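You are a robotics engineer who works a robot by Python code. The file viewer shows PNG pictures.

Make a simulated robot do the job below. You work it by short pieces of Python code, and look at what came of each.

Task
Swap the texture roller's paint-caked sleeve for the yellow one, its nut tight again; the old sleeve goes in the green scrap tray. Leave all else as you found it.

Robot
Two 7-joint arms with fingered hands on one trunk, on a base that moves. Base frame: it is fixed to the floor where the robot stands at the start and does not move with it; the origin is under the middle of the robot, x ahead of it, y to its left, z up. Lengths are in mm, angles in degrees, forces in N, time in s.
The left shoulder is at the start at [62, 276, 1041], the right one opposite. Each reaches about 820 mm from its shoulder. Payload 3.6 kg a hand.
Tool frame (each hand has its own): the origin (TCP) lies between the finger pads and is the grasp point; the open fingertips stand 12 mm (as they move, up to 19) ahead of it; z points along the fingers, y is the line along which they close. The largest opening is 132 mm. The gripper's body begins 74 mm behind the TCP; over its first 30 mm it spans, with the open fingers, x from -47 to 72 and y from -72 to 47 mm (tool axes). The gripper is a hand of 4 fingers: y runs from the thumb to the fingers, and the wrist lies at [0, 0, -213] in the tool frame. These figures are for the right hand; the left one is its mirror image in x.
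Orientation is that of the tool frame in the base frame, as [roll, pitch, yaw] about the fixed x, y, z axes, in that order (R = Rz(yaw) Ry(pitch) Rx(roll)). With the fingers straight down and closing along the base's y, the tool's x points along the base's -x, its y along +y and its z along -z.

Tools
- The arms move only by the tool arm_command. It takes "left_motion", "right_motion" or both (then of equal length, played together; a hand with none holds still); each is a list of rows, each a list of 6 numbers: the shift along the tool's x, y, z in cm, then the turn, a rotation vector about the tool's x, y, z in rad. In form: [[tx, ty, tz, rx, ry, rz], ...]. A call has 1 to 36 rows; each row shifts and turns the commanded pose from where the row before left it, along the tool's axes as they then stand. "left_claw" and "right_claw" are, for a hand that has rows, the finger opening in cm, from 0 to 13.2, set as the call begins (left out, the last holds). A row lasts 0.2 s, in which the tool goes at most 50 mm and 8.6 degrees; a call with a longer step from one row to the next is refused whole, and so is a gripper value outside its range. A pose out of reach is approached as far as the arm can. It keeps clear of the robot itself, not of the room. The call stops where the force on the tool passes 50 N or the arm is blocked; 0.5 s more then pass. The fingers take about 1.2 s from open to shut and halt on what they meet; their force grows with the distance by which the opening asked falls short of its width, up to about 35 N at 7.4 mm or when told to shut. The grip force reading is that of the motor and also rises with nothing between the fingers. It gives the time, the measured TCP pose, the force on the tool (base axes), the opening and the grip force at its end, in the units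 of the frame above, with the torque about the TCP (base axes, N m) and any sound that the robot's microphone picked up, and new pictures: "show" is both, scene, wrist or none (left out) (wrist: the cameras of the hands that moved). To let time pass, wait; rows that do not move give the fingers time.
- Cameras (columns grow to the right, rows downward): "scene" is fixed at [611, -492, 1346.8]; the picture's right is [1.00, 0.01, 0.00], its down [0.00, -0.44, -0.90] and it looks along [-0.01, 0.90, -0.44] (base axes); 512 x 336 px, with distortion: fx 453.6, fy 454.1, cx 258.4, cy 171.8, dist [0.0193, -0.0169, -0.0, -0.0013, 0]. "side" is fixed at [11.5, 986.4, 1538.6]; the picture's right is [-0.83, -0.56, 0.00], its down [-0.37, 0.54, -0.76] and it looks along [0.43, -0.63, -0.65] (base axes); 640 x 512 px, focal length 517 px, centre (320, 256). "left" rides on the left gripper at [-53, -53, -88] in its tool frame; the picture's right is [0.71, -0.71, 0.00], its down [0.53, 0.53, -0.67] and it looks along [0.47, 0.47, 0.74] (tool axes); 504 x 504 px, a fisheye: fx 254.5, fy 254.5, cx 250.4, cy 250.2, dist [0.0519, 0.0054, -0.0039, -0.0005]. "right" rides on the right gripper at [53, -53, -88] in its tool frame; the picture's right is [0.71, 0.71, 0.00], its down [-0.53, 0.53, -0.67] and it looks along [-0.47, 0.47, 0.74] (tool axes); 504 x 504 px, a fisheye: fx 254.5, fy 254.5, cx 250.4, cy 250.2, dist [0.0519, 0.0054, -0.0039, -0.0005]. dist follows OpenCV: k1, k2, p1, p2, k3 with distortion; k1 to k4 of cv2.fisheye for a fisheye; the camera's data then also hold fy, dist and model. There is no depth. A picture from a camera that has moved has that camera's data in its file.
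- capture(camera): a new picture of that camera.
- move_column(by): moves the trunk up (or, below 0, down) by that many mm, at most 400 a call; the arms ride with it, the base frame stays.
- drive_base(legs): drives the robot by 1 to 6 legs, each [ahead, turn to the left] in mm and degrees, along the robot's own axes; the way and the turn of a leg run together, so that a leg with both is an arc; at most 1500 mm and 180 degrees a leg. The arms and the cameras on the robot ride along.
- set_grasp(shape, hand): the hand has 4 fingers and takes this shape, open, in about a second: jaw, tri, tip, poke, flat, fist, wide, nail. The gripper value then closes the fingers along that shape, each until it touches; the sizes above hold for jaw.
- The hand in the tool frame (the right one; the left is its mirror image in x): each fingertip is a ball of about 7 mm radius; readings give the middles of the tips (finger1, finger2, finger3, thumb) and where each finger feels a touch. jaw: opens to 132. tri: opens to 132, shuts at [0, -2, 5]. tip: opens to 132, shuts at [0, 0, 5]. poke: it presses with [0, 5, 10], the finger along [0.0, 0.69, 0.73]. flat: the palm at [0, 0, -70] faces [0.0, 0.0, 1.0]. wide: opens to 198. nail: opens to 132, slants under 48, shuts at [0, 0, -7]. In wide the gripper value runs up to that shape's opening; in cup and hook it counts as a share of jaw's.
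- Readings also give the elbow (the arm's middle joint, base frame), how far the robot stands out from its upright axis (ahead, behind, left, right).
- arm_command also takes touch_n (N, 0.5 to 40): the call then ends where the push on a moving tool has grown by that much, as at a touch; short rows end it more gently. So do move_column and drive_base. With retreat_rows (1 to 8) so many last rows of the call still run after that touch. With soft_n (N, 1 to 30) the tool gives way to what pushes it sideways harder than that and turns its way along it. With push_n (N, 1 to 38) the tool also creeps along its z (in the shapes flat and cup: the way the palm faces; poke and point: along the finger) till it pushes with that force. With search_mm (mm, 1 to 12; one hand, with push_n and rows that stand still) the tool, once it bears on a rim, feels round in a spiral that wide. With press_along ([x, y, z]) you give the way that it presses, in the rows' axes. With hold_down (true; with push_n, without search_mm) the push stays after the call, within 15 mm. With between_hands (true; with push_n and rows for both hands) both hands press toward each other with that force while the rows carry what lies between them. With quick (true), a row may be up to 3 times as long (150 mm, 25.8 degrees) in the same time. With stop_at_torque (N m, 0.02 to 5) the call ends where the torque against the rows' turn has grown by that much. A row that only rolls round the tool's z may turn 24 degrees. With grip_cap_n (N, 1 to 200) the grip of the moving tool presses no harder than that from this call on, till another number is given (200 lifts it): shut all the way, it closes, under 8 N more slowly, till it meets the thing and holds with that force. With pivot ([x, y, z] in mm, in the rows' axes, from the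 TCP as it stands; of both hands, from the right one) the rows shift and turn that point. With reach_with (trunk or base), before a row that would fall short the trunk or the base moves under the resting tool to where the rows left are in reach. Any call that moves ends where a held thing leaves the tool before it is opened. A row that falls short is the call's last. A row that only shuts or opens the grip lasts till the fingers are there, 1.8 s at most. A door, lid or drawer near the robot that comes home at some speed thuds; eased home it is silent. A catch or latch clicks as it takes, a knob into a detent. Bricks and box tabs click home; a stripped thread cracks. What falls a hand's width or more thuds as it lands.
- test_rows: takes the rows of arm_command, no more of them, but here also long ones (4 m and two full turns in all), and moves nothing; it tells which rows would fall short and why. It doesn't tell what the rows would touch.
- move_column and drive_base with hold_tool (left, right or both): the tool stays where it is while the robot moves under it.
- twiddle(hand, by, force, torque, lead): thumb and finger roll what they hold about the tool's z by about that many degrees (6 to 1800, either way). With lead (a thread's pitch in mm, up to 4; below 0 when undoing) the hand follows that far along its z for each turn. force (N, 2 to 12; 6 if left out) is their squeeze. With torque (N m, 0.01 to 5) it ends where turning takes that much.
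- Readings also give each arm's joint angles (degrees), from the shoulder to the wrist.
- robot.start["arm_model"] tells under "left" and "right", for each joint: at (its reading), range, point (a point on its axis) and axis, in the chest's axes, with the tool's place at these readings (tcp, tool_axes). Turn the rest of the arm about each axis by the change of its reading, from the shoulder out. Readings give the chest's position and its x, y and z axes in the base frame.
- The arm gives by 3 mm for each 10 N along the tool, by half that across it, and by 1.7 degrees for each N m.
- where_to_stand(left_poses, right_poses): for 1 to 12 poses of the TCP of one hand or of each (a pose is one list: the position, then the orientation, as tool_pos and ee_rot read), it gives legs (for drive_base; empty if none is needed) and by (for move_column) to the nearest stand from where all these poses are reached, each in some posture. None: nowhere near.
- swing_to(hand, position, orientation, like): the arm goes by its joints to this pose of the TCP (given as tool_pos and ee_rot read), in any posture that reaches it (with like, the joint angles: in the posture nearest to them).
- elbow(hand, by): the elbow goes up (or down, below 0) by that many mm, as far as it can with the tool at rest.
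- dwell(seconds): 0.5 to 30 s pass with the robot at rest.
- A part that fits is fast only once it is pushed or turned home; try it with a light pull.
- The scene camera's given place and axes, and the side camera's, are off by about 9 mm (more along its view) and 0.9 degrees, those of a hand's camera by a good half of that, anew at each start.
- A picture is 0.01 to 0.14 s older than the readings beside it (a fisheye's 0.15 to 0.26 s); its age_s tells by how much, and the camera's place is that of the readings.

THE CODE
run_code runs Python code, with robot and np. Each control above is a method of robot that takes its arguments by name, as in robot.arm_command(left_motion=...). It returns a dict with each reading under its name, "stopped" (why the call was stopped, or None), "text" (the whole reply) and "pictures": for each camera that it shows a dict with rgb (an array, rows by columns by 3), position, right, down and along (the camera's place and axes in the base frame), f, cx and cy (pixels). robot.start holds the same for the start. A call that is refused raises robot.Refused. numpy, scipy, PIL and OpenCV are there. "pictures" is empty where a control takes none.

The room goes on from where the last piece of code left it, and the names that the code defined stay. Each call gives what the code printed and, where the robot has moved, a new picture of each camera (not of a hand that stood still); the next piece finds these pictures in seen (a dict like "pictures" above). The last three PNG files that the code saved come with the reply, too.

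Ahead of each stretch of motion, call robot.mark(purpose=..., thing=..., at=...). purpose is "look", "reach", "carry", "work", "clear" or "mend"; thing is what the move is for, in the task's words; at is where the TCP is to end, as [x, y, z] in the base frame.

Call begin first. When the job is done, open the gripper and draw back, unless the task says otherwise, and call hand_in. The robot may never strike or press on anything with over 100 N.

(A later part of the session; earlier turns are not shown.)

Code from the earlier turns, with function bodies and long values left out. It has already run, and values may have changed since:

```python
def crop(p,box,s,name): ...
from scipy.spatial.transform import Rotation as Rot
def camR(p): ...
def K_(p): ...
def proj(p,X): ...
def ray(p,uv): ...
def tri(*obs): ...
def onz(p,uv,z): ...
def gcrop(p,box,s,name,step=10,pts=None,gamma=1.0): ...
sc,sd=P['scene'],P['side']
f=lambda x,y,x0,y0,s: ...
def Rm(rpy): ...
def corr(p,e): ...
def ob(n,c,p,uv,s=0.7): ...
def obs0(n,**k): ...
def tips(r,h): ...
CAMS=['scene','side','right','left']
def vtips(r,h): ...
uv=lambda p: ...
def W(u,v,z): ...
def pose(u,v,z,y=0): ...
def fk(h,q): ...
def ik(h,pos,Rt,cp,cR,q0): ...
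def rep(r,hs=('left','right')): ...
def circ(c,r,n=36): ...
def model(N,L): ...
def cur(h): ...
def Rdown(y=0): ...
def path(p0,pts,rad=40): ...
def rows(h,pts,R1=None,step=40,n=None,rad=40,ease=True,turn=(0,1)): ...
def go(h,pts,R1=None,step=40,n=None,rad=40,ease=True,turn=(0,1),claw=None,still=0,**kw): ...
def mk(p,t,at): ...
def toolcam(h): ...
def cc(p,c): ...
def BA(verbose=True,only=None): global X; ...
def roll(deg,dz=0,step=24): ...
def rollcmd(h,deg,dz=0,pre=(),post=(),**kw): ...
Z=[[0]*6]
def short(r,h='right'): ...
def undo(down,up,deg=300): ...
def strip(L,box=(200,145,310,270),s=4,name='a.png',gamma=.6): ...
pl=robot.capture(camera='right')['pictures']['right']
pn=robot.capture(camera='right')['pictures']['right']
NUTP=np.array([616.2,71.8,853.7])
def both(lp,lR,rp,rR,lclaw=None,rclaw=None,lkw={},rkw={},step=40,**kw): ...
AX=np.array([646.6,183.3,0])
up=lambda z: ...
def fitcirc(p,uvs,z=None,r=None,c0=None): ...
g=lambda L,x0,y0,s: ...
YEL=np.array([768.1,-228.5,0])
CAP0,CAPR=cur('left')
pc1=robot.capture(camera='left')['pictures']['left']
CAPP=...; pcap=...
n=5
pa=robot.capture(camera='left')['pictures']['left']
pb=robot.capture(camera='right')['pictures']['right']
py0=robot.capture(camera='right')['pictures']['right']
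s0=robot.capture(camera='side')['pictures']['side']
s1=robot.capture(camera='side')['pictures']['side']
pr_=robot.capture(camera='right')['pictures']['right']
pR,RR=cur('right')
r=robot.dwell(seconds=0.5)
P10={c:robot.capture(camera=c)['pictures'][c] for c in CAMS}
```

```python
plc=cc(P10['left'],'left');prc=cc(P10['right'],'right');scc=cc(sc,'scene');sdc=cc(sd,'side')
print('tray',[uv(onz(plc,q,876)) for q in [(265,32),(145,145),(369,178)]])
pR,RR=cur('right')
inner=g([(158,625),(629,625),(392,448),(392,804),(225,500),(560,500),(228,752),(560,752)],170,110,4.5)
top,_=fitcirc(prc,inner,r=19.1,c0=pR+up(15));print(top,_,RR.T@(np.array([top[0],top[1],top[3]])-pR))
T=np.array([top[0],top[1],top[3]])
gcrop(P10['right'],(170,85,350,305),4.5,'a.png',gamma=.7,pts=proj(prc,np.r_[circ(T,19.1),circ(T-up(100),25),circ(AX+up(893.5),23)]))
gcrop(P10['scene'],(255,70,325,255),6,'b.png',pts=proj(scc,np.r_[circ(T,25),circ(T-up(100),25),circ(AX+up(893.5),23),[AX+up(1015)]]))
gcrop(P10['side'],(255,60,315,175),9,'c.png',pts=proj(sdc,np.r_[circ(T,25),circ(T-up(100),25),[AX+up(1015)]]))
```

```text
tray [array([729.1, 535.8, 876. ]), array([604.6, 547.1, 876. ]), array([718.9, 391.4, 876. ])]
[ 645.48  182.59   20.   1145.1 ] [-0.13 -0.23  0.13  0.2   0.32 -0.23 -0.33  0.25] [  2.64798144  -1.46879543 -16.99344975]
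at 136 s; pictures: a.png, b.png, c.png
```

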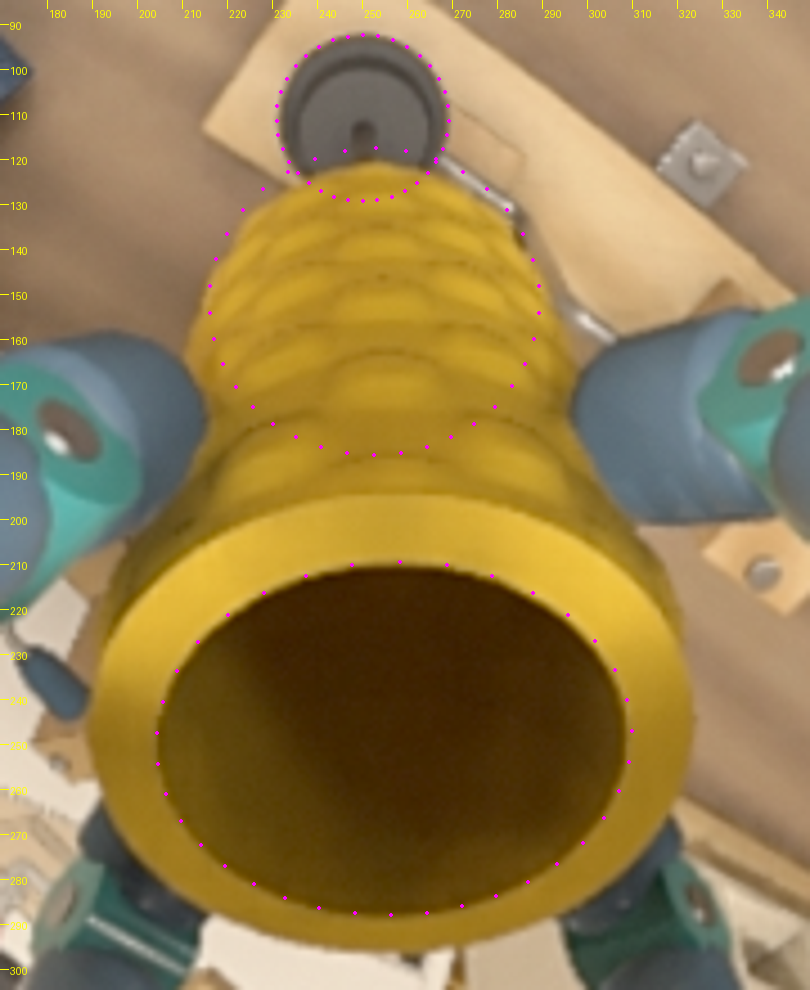

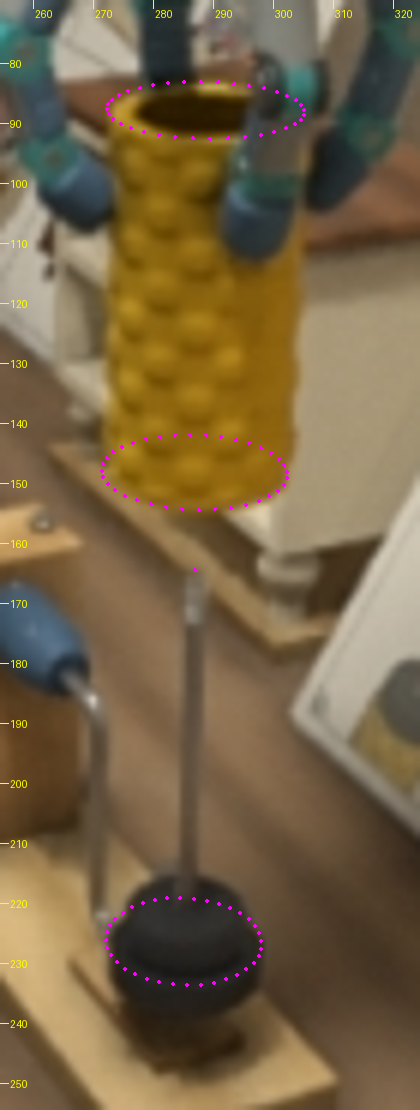

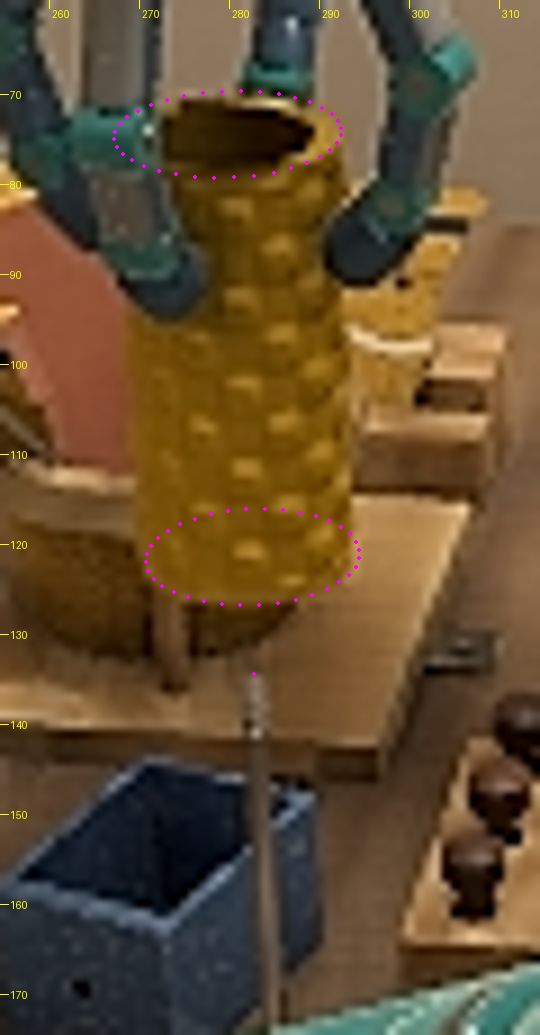

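```python
pR,RR=cur('right')
Bt=np.array([647.3,184.4,T[2]-100]);ax=(T-Bt)/np.linalg.norm(T-Bt)
c=np.cross(ax,[0,0,1]);Rfix=Rot.from_rotvec(c/np.linalg.norm(c)*np.arcsin(np.linalg.norm(c))).as_matrix()
R1=Rfix@RR;bt=RR.T@(Bt-pR);print(bt)
tgt=AX+up(915)-R1@bt;print(tgt)
mk('carry',"the yellow sleeve onto the axle (right hand), the old sleeve into the tray (left hand)",tgt-up(21))
n=7
r=robot.arm_command(left_motion=rows('left',[W(658,468,938)],Rdown(90),n=n)+Z,right_motion=rows('right',[tgt],R1,n=n)+Z);rep(r)
r=robot.arm_command(left_motion=[[0,0,.25,0,0,0]]*9,touch_n=2.5);rep(r,('left',))
s0=robot.capture(camera='scene')['pictures']['scene'];pR,RR=cur('right');B=pR+RR@bt;print(B)
gcrop(s0,(255,150,325,255),9,'b.png',pts=proj(scc,np.r_[circ(B,25),circ(AX+up(893.5),23)]),gamma=.7)
pa=robot.capture(camera='right')['pictures']['right'];gcrop(pa,(170,85,350,305),4.5,'a.png',gamma=.7)
```

```text
[ 7.69544426e-02 -3.58276570e-01  8.30002754e+01]
[648.41000357 185.10170684 997.96178481]
t 138.0 stopped: None
left uvz [660.5 467.5 938.5] pos [399.3, 703.8, 938.5] rot [179.9, 0.4, -64.7] F [-0.8, 0.1, -0.9] M [-0.02, -0.02, 0.01] w 46.2 gf 15.0 q [60.9, 81.0, -87.0, 83.4, -82.7, 60.5, 13.3]
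right uvz [ 666.8 -108.6  999.8] pos [649.8, 185.0, 999.8] rot [-179.6, -1.1, -165.3] F [0.2, -0.2, -1.4] M [-0.02, -0.03, 0.03] w 48.3 gf 13.8 q [76.5, 26.2, -73.9, 88.1, 80.8, -86.9, -3.6]
left_touch: [[-23.4, 1.5, 4.7], [0.5, 28.0, 5.7], [25.3, 0.3, 3.5], [1.3, -23.1, 5.1]]
right_touch: [[28.6, -0.1, 6.2], [0.5, 22.8, 3.7], [-23.2, -0.9, 4.8], [0.9, -28.2, 4.9]]
left joints allow a turn about the tool's z of: [180.0, -160.0]
right joints allow a turn about the tool's z of: [190.0, -160.0]
t 139.6 stopped: stopped in row 6 (left hand): the force on the tool changed by as much as was asked; the commanded pose now lies on the row's line, as far along as the tool got
left uvz [660.  468.1 930.4] pos [398.6, 704.2, 930.4] rot [179.8, 0.2, -64.8] F [-0.8, -0.2, -0.3] M [0.0, 0.0, -0.01] w 46.1 gf 13.3 q [60.0, 80.1, -87.1, 82.4, -82.8, 59.6, 13.0]
left_touch: [[-23.9, 1.1, 3.5], [1.4, 28.4, 4.5], [25.6, 1.0, 4.2], [1.4, -22.4, 4.5]]
right_touch: [[28.5, -0.3, 4.8], [0.6, 23.3, 4.7], [-23.3, -1.3, 5.3], [1.3, -26.4, 4.1]]
left joints allow a turn about the tool's z of: [180.0, -160.0]
stopped in row 6 (left hand): the force on the tool changed by as much as was asked; the commanded pose now lies on the row's line, as far along as the tool got
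[648.52237697 183.46914083 916.92102092]
at 140 s; pictures: scene, right, left, side, b.png, a.png
```

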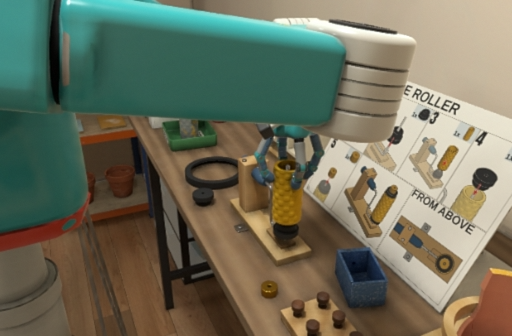

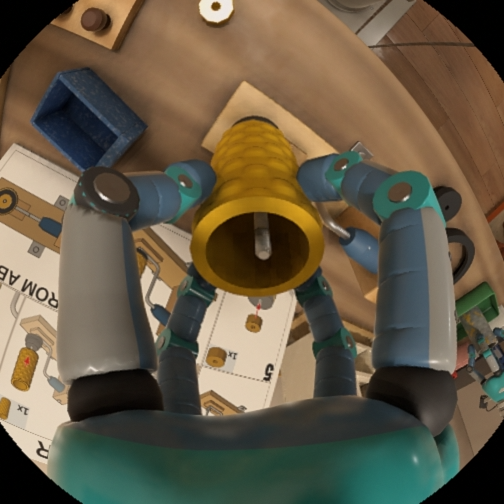

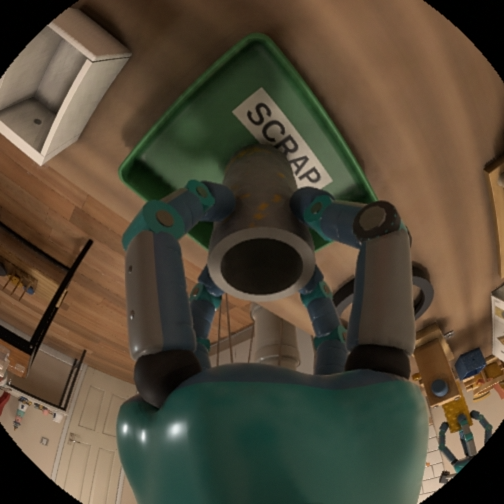

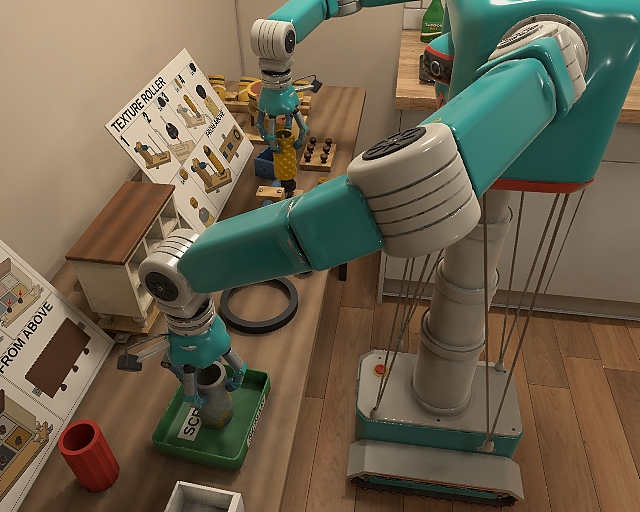

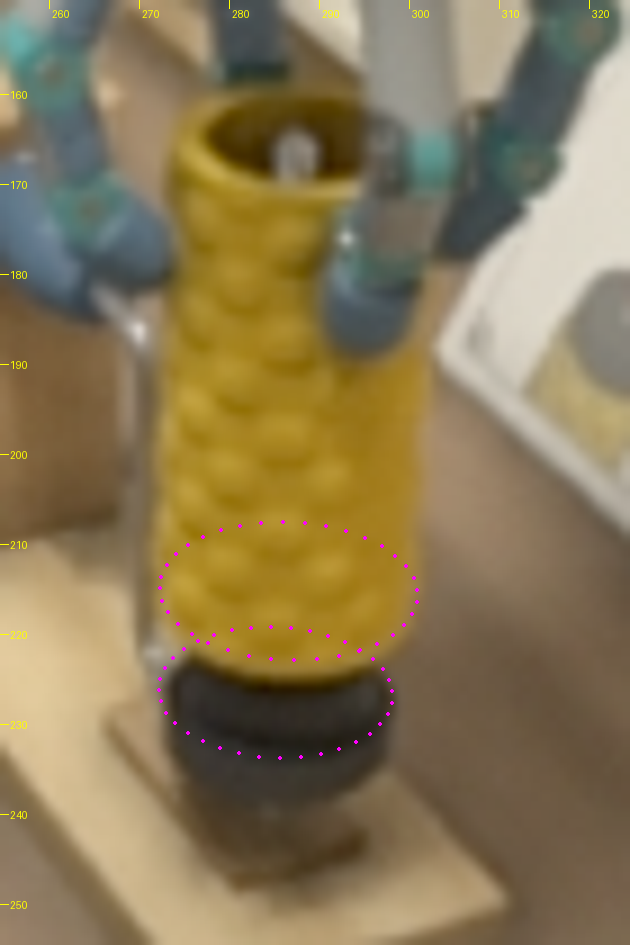

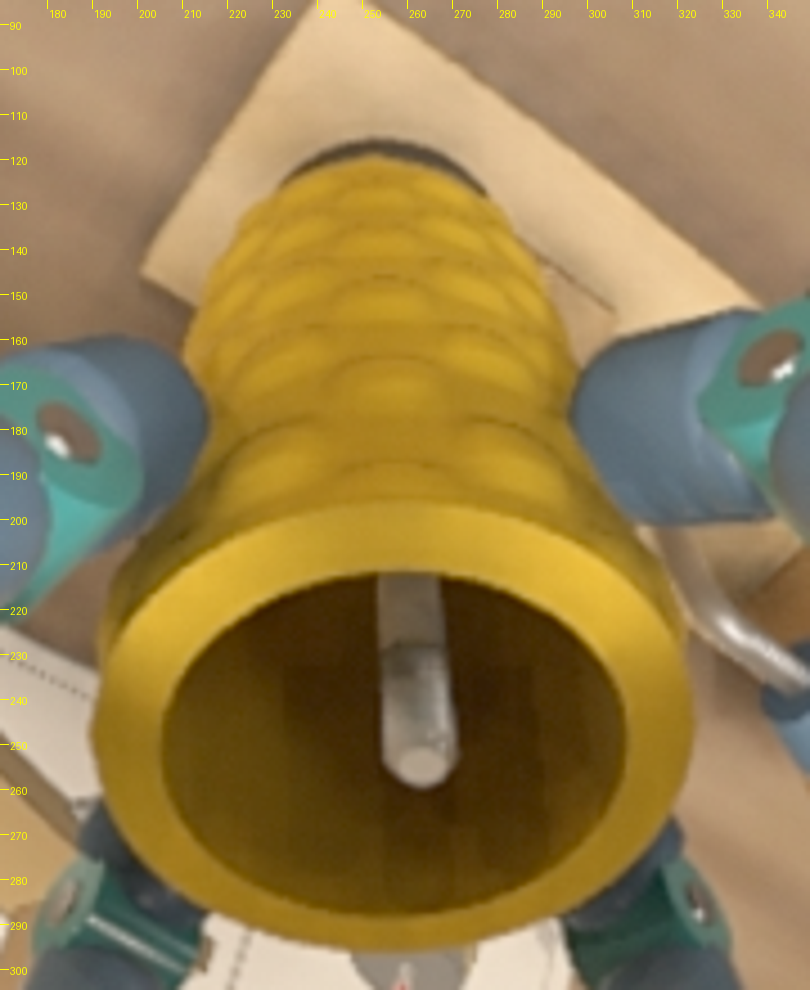

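```python
prc=cc(pa,'right')
inner=g([(162,750),(628,742),(395,571),(395,916),(228,625),(562,620),(232,866),(560,866)],170,85,4.5)
top,_=fitcirc(prc,inner,r=19.1,c0=pR+up(15));print(top,_)
print('axle top',onz(prc,g([(421,765)],170,85,4.5)[0],1015), onz(prc,g([(421,765)],170,85,4.5)[0],1013))
T=np.array([top[0],top[1],top[3]])
gcrop(pa,(205,100,300,170),11,'a.png',gamma=.7,pts=proj(prc,np.r_[circ(T-up(100),25,72),circ(AX+up(893.5),23,72)]))
gcrop(s0,(262,150,312,245),11,'b.png',pts=proj(scc,np.r_[circ(T,25),circ(T-up(100),25),circ(AX+up(893.5),23),circ(AX+up(883.5),23)]),gamma=.6)
```

```text
[ 648.26  182.94   20.   1014.62] [ 0.27  0.01 -0.17 -0.17  0.16 -0.15 -0.28  0.32]
axle top [ 646.4  183.5 1015. ] [ 647.1  185.1 1013. ]
at 140 s; pictures: a.png, b.png
```

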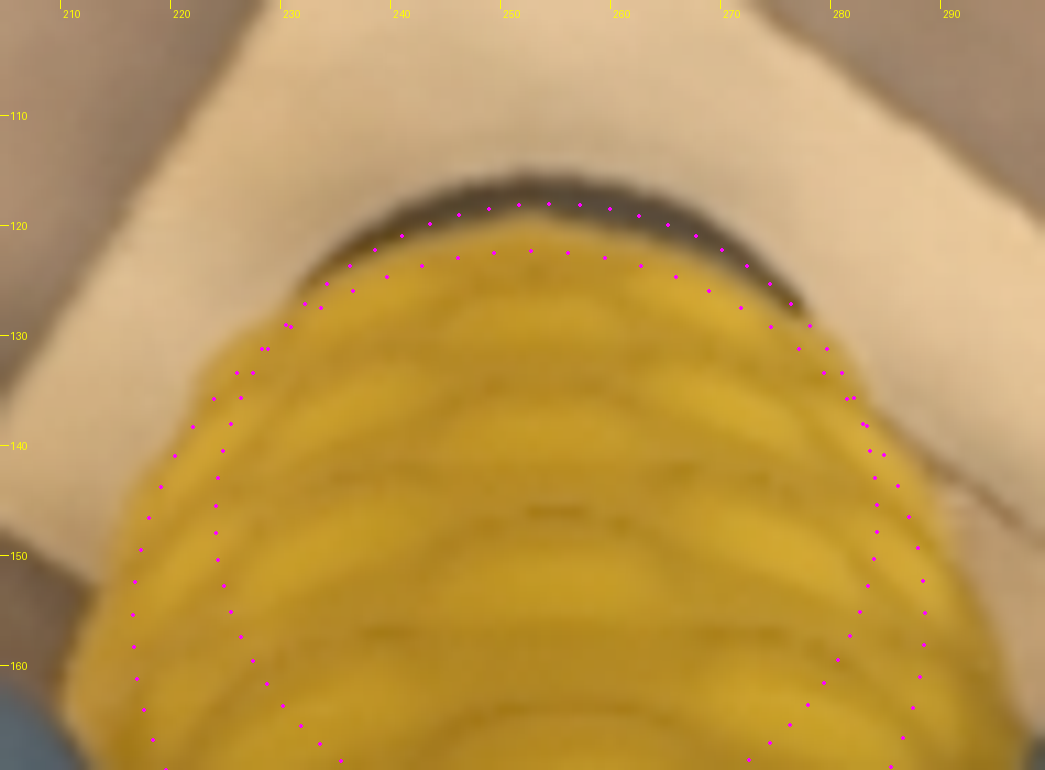

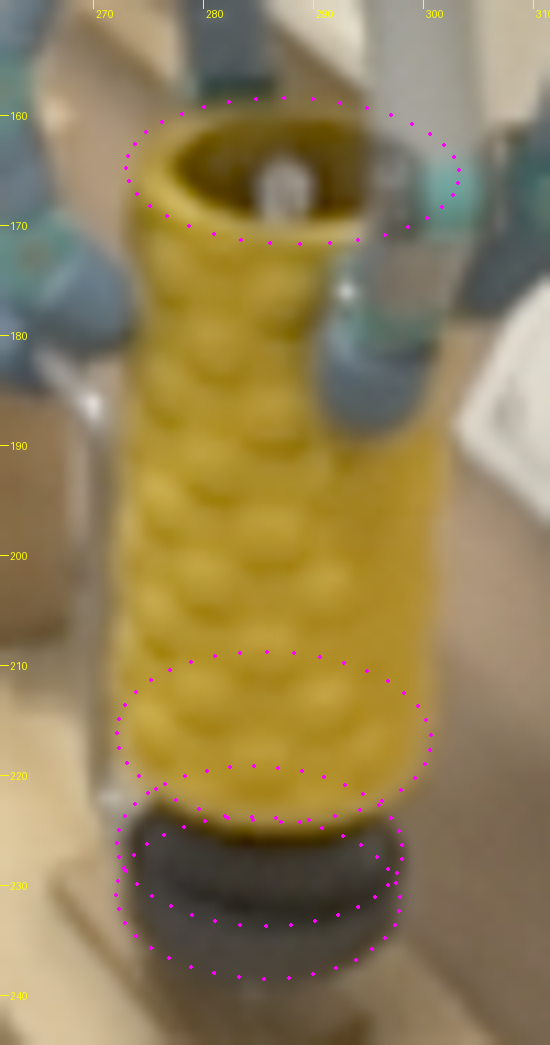

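```python
pR,RR=cur('right')
mk('carry',"the yellow sleeve",pR+[-1.6,.6,-22])
r=robot.arm_command(left_motion=Z,left_claw=7.0,right_motion=rows('right',[pR+[-1.6,.6,-4]],n=1));rep(r)
dn=lambda h,d:[[float(a) for a in cur(h)[1].T@np.array([0,0,-d/10])]+[0,0,0]]
r=robot.arm_command(right_motion=dn('right',2)*13,touch_n=4);rep(r,('right',))
s0=robot.capture(camera='scene')['pictures']['scene']
strip([sc,s0],(262,150,312,245),11,gamma=.6)
pa=robot.capture(camera='right')['pictures']['right'];gcrop(pa,(170,85,350,325),4,'b.png',gamma=.7)
```

```text
t 140.3 stopped: None
left uvz [659.9 467.2 929.6] pos [398.9, 703.3, 929.6] rot [179.8, 0.2, -64.8] F [-0.6, 0.1, -1.0] M [-0.02, -0.02, -0.01] w 51.2 gf 0.1 q [59.9, 80.2, -87.1, 82.6, -82.9, 59.4, 13.1]
right uvz [ 666.5 -107.8  993.9] pos [649.2, 185.6, 993.9] rot [-179.6, -1.1, -165.3] F [-0.6, -0.5, -0.8] M [-0.01, 0.0, -0.02] w 48.3 gf 14.1 q [76.1, 25.9, -74.2, 87.9, 80.4, -86.6, -3.5]
right_touch: [[28.3, -1.5, 5.2], [1.7, 23.4, 4.8], [-23.5, -1.3, 4.8], [2.1, -27.2, 3.9]]
left joints allow a turn about the tool's z of: [180.0, -160.0]
right joints allow a turn about the tool's z of: [190.0, -170.0]
t 143.4 stopped: stopped in row 12 (right hand): the force on the tool changed by as much as was asked; the commanded pose now lies on the row's line, as far along as the tool got
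right uvz [ 664.8 -108.   976.7] pos [647.7, 184.7, 976.7] rot [-179.6, -0.9, -165.2] F [1.3, 2.4, 0.9] M [0.06, -0.06, 0.0] w 48.6 gf 13.8 q [74.5, 25.2, -75.2, 87.2, 78.7, -85.1, -3.8]
right_touch: [[27.8, -1.5, 4.9], [0.9, 23.2, 4.7], [-22.4, -1.1, 4.6], [1.7, -27.4, 4.0]]
right joints allow a turn about the tool's z of: [180.0, -170.0]
stopped in row 12 (right hand): the force on the tool changed by as much as was asked; the commanded pose now lies on the row's line, as far along as the tool got
at 143 s; pictures: scene, right, left, side, a.png, b.png
```

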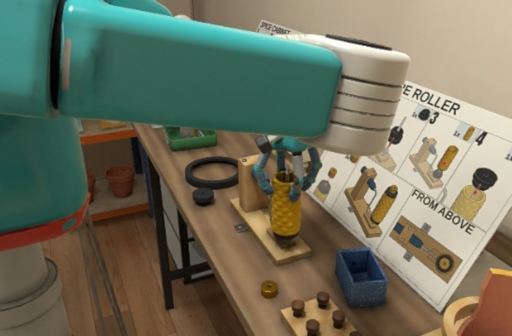

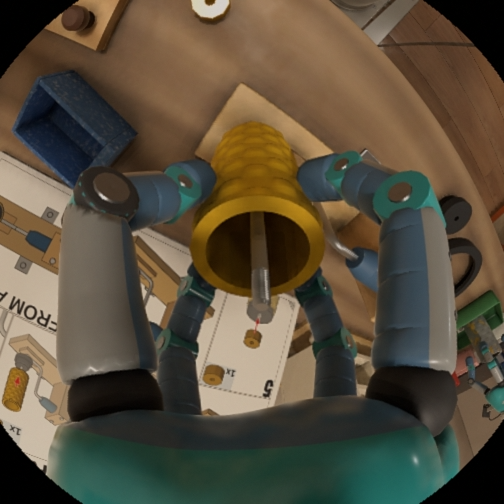

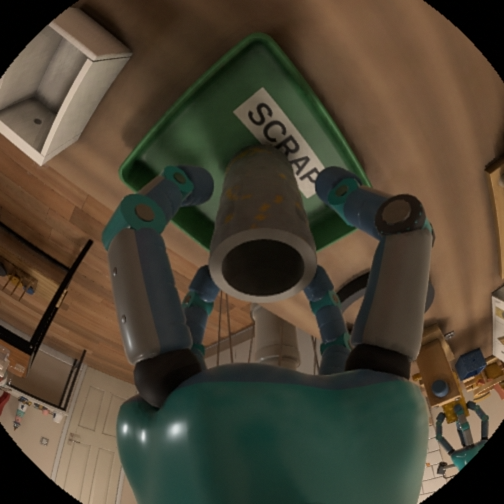

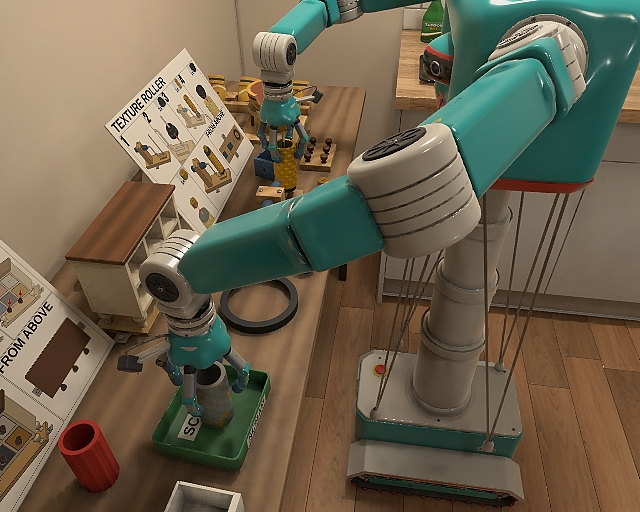

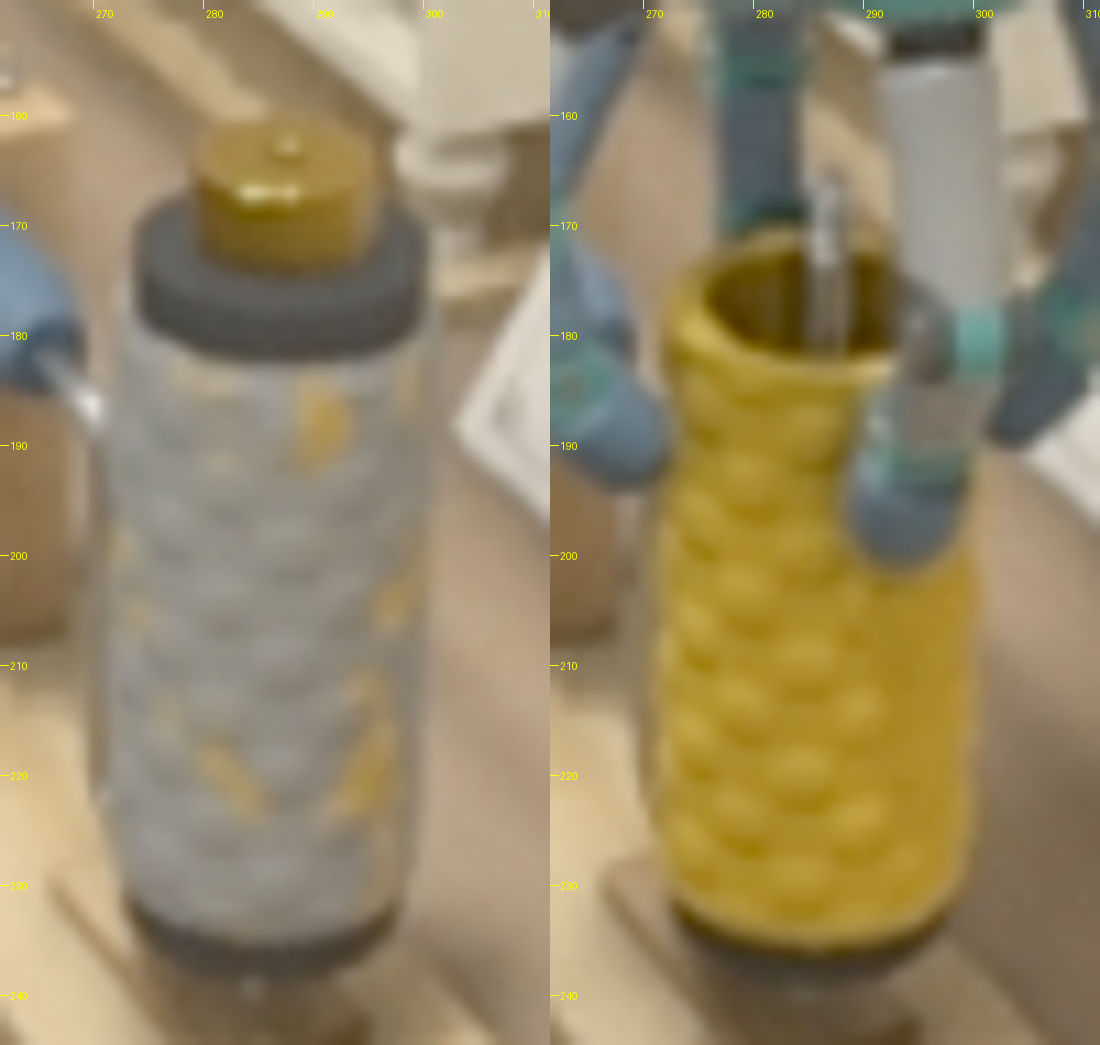

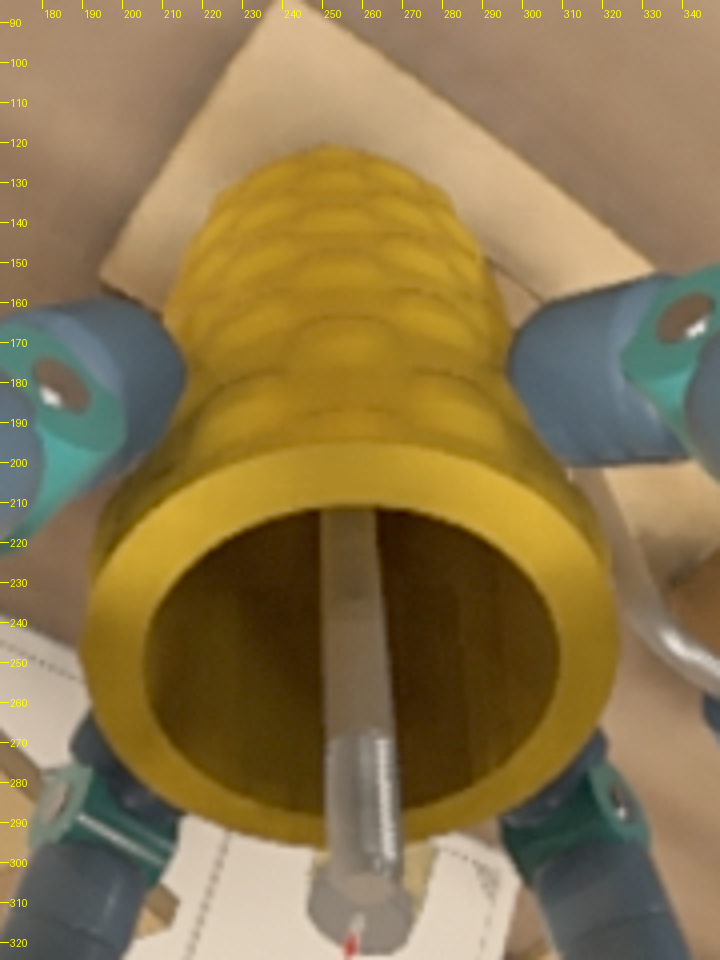

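```python
mk('work',"the yellow sleeve",cur('right')[0])
r=robot.arm_command(right_motion=Z*4,push_n=9);rep(r,('right',))
mk('clear',"the yellow sleeve",cur('right')[0]+up(70))
r=robot.arm_command(right_motion=Z*2,right_claw=7.0);rep(r,('right',))
s0=robot.capture(camera='scene')['pictures']['scene']
strip([sc,s0],(262,150,312,245),11,gamma=.6)
```

```text
t 144.7 stopped: None
right uvz [ 665.1 -107.7  976.2] pos [647.8, 185.1, 976.2] rot [-179.6, -0.9, -165.2] F [0.5, 1.1, 8.3] M [0.01, -0.05, -0.02] w 48.6 gf 14.5 q [74.4, 25.1, -75.2, 87.0, 78.5, -85.0, -3.9]
right_touch: [[27.5, -1.6, 5.2], [1.0, 23.5, 4.9], [-22.3, -1.5, 5.2], [0.8, -26.5, 4.3]]
right joints allow a turn about the tool's z of: [180.0, -170.0]
t 147.0 stopped: None
right uvz [ 667.1 -107.1  975.8] pos [649.4, 186.5, 975.8] rot [-179.5, -1.1, -165.2] F [0.2, -0.4, 0.5] M [-0.01, -0.01, 0.01] w 69.7 gf 0.0 q [74.5, 24.9, -75.2, 86.5, 78.7, -85.2, -4.2]
right joints allow a turn about the tool's z of: [180.0, -160.0]
at 147 s; pictures: scene, right, side, a.png
```

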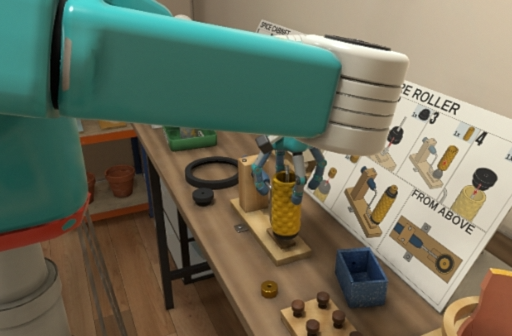

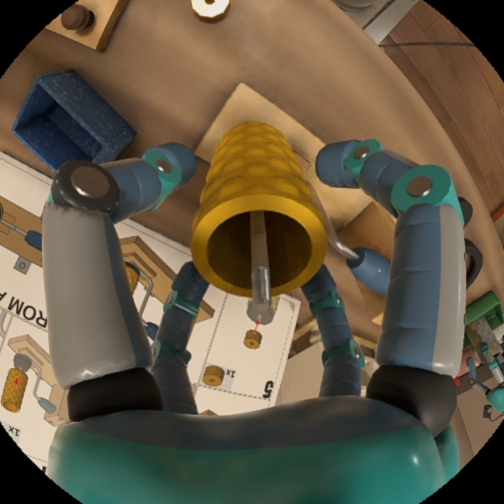

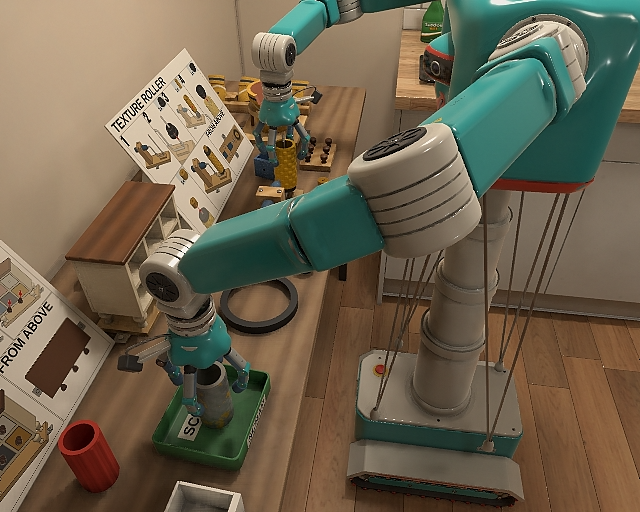

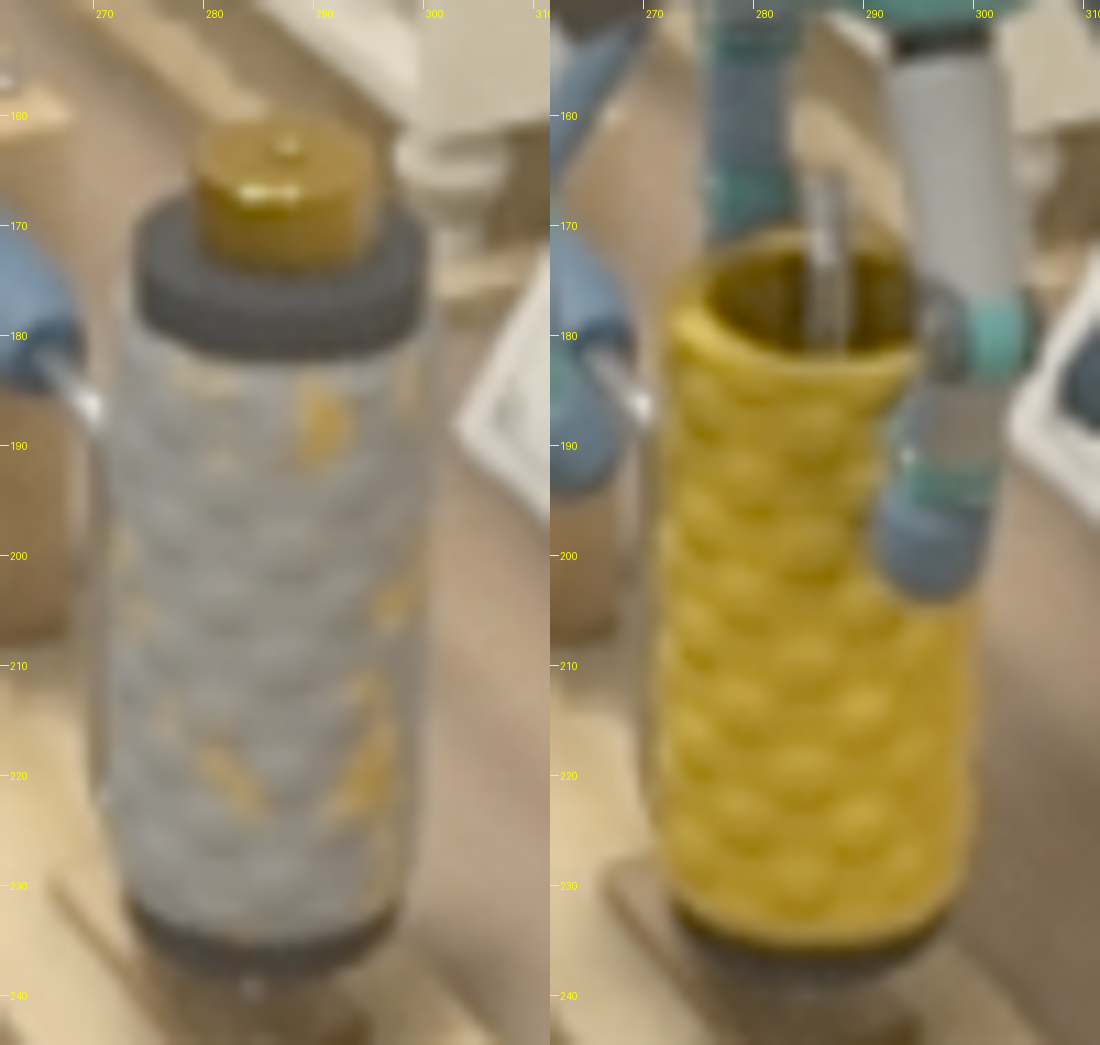

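```python
mk('reach',"the roller's top cap (left hand) and its nut (right hand)",CAPP)
pL,RL=cur('left');pR,RR=cur('right')
r=both([pL+up(80),[CAPP[0],CAPP[1],1010],CAPP+up(45)],Rdown(90),[[pR[0]-1,pR[1]-1,1065],[NUTP[0],NUTP[1],1065],NUTP+up(50)],Rdown(0),lkw=dict(rad=40),rkw=dict(rad=35,turn=(.2,.8)))
r=robot.arm_command(left_motion=rows('left',[CAPP+up(.3)],Rdown(90),n=4)+Z,right_motion=rows('right',[NUTP+up(.5)],Rdown(0),n=4)+Z,left_claw=6.0,right_claw=4.4);rep(r)
pa=robot.capture(camera='left')['pictures']['left'];pb=robot.capture(camera='right')['pictures']['right']
strip([pcap,pa],(190,160,335,300),4.5,gamma=.7);strip([pn,pb],(190,160,335,300),4.5,gamma=.7,name='b.png')
```

```text
17 every row is in reach
left fingertips at the last pose, as now bent (base frame): [[459.0, 391.0, 902.0], [440.0, 336.0, 902.0], [494.0, 317.0, 902.0], [515.0, 372.0, 902.0]]
right fingertips at the last pose, as now bent (base frame): [[577.0, 52.0, 894.0], [597.0, 107.0, 894.0], [652.0, 87.0, 894.
t 150.8 stopped: None
left uvz [581.2 117.1 907. ] pos [476.4, 352.9, 907.0] rot [-179.9, 0.2, -65.0] F [0.9, 0.0, -0.4] M [0.0, -0.02, -0.01] w 69.6 gf 0.0 q [67.2, 48.7, -90.0, 115.1, -111.3, 70.5, 83.8]
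right uvz [ 585.4 -197.9  898.4] pos [614.0, 69.6, 898.4] rot [-179.9, 0.0, -154.8] F [-0.4, 0.4, -0.2] M [-0.01, -0.01, -0.01] w 69.7 gf 0.0 q [60.2, 39.8, -80.6, 109.9, 64.9, -79.4, -6.5]
left joints allow a turn about the tool's z of: [270.0, -120.0]
right joints allow a turn about the tool's z of: [210.0, -170.0]
elbows [ 522.7  380.  1233.2] [ 525.5 -474.2 1180.3]
t 152.3 stopped: None
left uvz [582.9 118.1 863.8] pos [477.5, 354.6, 863.8] rot [-179.9, 0.2, -65.0] F [-0.5, 0.0, 0.7] M [0.03, -0.01, -0.02] w 59.1 gf 0.1 q [63.0, 45.6, -91.8, 109.5, -115.5, 67.5, 82.4]
right uvz [ 588.  -197.5  856. ] pos [616.2, 71.0, 856.0] rot [-179.9, 0.0, -154.8] F [0.6, -0.5, 0.3] M [-0.01, -0.01, -0.02] w 44.0 gf 0.0 q [56.9, 37.1, -82.9, 104.0, 61.2, -75.6, -8.8]
left joints allow a turn about the tool's z of: [280.0, -130.0]
right joints allow a turn about the tool's z of: [240.0, -180.0]
at 152 s; pictures: scene, right, left, side, a.png, b.png
```

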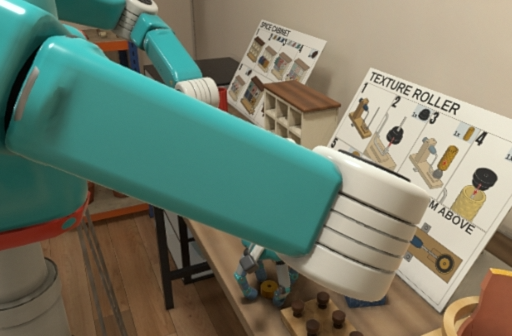

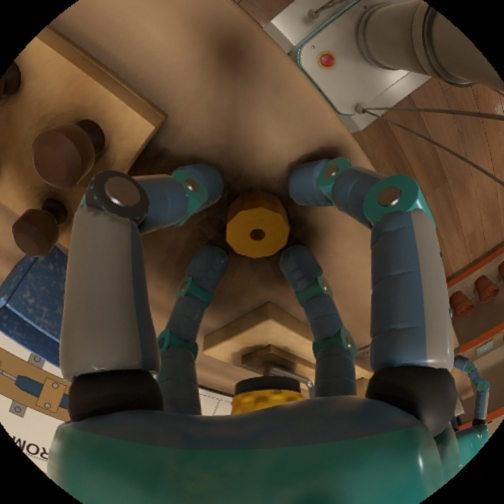

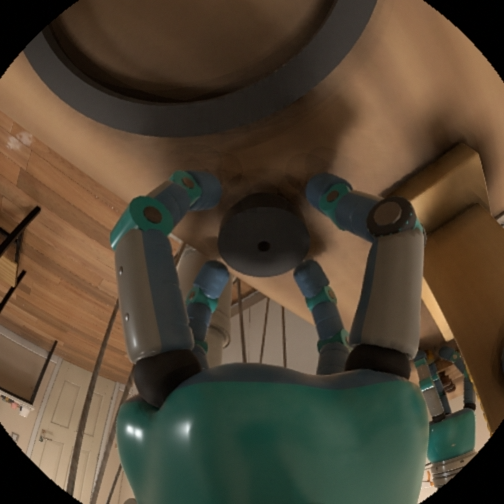

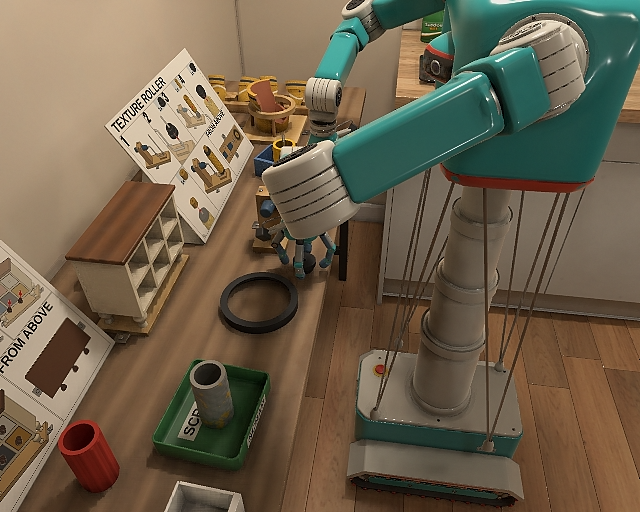

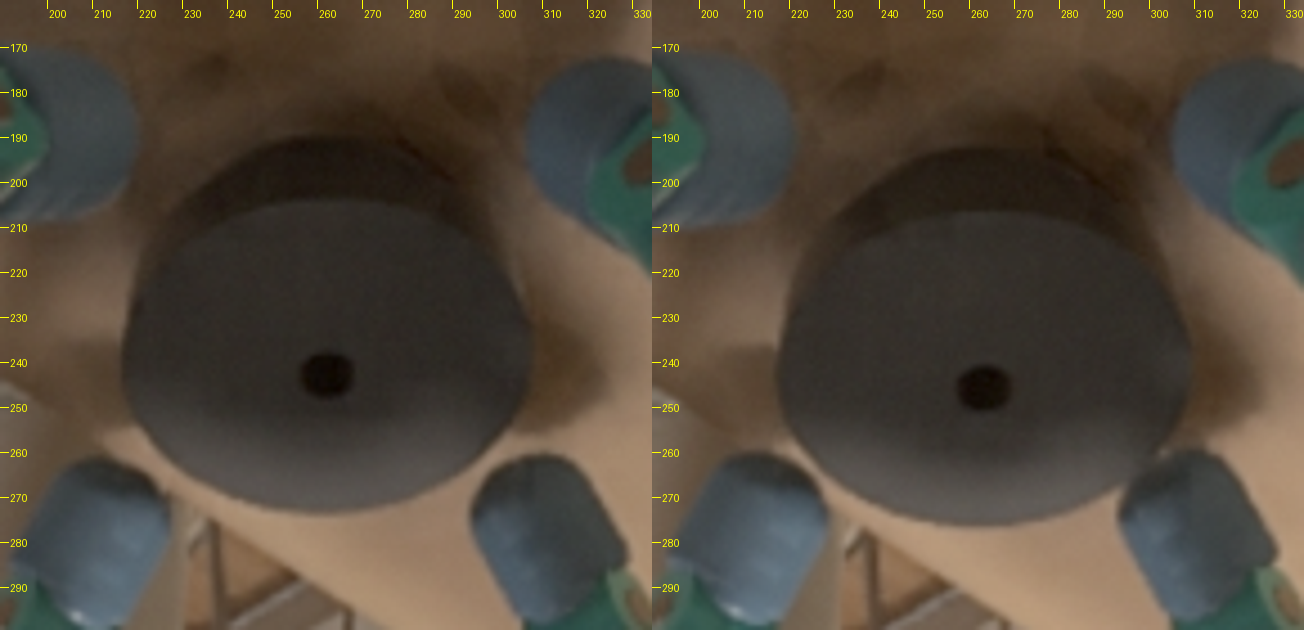

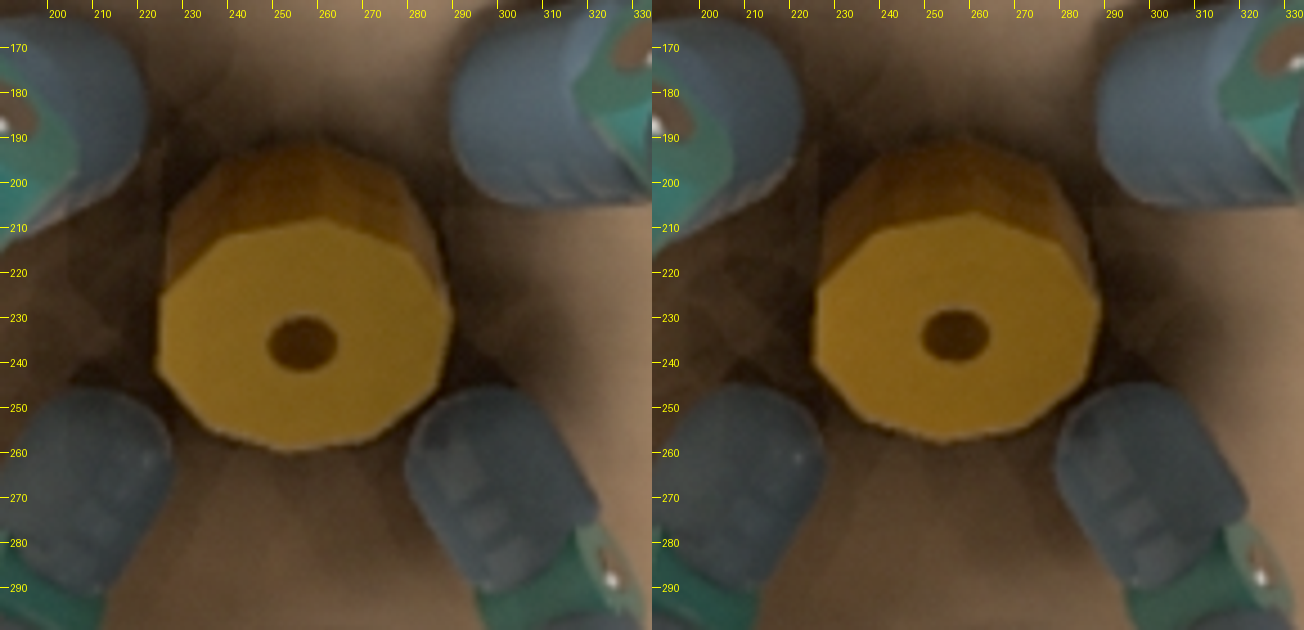

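```python
r=robot.arm_command(left_motion=[[.07,.07,-.05,0,0,0]],right_motion=[[0,0,.1,0,0,0]],left_claw=5.2,right_claw=3.4)
r=robot.arm_command(left_motion=Z,right_motion=Z,left_claw=0,right_claw=0,grip_cap_n=13);rep(r)
pa0=robot.capture(camera='left')['pictures']['left'];pb0=robot.capture(camera='right')['pictures']['right']
mk('carry',"the roller's top cap (left hand); the nut is held ready (right hand)",[647.2,183.2,1005])
pL,RL=cur('left');pR,RR=cur('right')
WAIT=W(590,-310,1070)
r=both([pL+up(215),[647,183.3,1080],[647,183.3,1047]],CAPR,[pR+up(150),WAIT],Rdown(30),lkw=dict(rad=50),rkw=dict(rad=70,turn=(.5,1)))
r=robot.dwell(seconds=0.5);rep(r)
P11={c:robot.capture(camera=c)['pictures'][c] for c in CAMS};r11=r
strip([pc1,pa0,P11['left']],(205,150,320,285),4,gamma=.6);strip([pl,pb0,P11['right']],(205,150,320,285),4,gamma=.7,name='b.png')
```

```text
t 154.2 stopped: None
left uvz [580.9 117.9 865.1] pos [475.8, 353.5, 865.1] rot [179.9, -0.4, -64.8] F [0.1, -0.3, -0.8] M [0.02, -0.01, 0.0] w 41.7 gf 12.4 q [63.0, 45.8, -91.6, 109.8, -115.2, 67.3, 82.2]
right uvz [ 588.6 -196.2  855.4] pos [616.2, 72.5, 855.4] rot [-179.9, 0.0, -154.8] F [-0.3, 0.6, 0.1] M [0.0, 0.04, 0.01] w 22.0 gf 8.9 q [56.8, 36.9, -83.0, 103.7, 61.0, -75.5, -8.8]
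left_touch: [[-23.6, -0.2, 5.2], [-1.0, 23.3, 5.0], [21.4, 1.3, 4.7], [0.6, -22.3, 5.7]]
right_touch: [[12.7, -0.3, 3.9], [0.3, 13.3, 5.2], [-13.0, 0.4, 5.1], [-0.3, -11.9, 4.6]]
left joints allow a turn about the tool's z of: [280.0, -140.0]
right joints allow a turn about the tool's z of: [240.0, -180.0]
15 every row is in reach
left fingertips at the last pose, as now bent (base frame): [[638.0, 207.0, 1040.0], [625.0, 171.0, 1040.0], [660.0, 159.0, 1041.0], [673.0, 194.0, 1040.0]]
right fingertips at the last pose, as now bent (base frame): [[656.0, -45.0, 1064.0], [651.0, -21.0, 1063.0], [676.0, -17
t 157.7 stopped: None
left uvz [ 666.2 -110.3 1046.6] pos [649.9, 183.2, 1046.6] rot [-179.8, 0.3, -64.8] F [0.0, 0.2, 0.4] M [0.01, 0.01, 0.03] w 41.7 gf 12.8 q [91.6, 13.5, -79.7, 74.2, -88.2, 83.5, 78.0]
right uvz [ 589.1 -311.5 1068.4] pos [665.6, -31.7, 1068.4] rot [179.9, 0.0, -124.8] F [-0.3, 0.6, -0.3] M [-0.02, -0.01, -0.02] w 22.7 gf 13.4 q [69.3, 68.6, -64.9, 126.5, 89.9, -87.8, -47.8]
left_touch: [[-22.2, -0.6, 5.3], [-0.3, 23.3, 4.8], [22.0, 0.9, 3.4], [1.6, -22.2, 4.6]]
right_touch: [[12.5, -0.2, 4.5], [0.0, 14.1, 4.7], [-13.1, -0.1, 5.4], [0.2, -12.2, 5.2]]
left joints allow a turn about the tool's z of: [250.0, -90.0]
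right joints allow a turn about the tool's z of: [220.0, -120.0]
elbows [ 577.2  165.2 1292.8] [ 471.6 -578.3 1294.5]
t 158.2 stopped: None
left uvz [ 666.2 -110.3 1046.9] pos [649.9, 183.2, 1046.9] rot [-179.8, 0.2, -64.8] F [-0.5, -0.3, 0.6] M [0.0, 0.02, 0.01] w 41.7 gf 13.4 q [91.6, 13.5, -79.7, 74.3, -88.2, 83.5, 78.1]
right uvz [ 589.2 -311.3 1068.4] pos [665.7, -31.5, 1068.4] rot [180.0, 0.0, -124.8] F [-0.4, -0.6, -1.1] M [0.01, 0.03, -0.01] w 22.7 gf 12.6 q [69.4, 68.6, -65.0, 126.4, 89.9, -87.9, -47.7]
left_touch: [[-23.1, -1.3, 5.6], [-1.0, 23.7, 5.5], [22.3, 0.6, 4.4], [0.7, -21.6, 4.6]]
right_touch: [[12.5, 0.0, 3.9], [0.3, 14.0, 4.6], [-13.1, -0.2, 5.0], [0.9, -11.8, 4.6]]
at 158 s; pictures: scene, right, left, side, a.png, b.png
```

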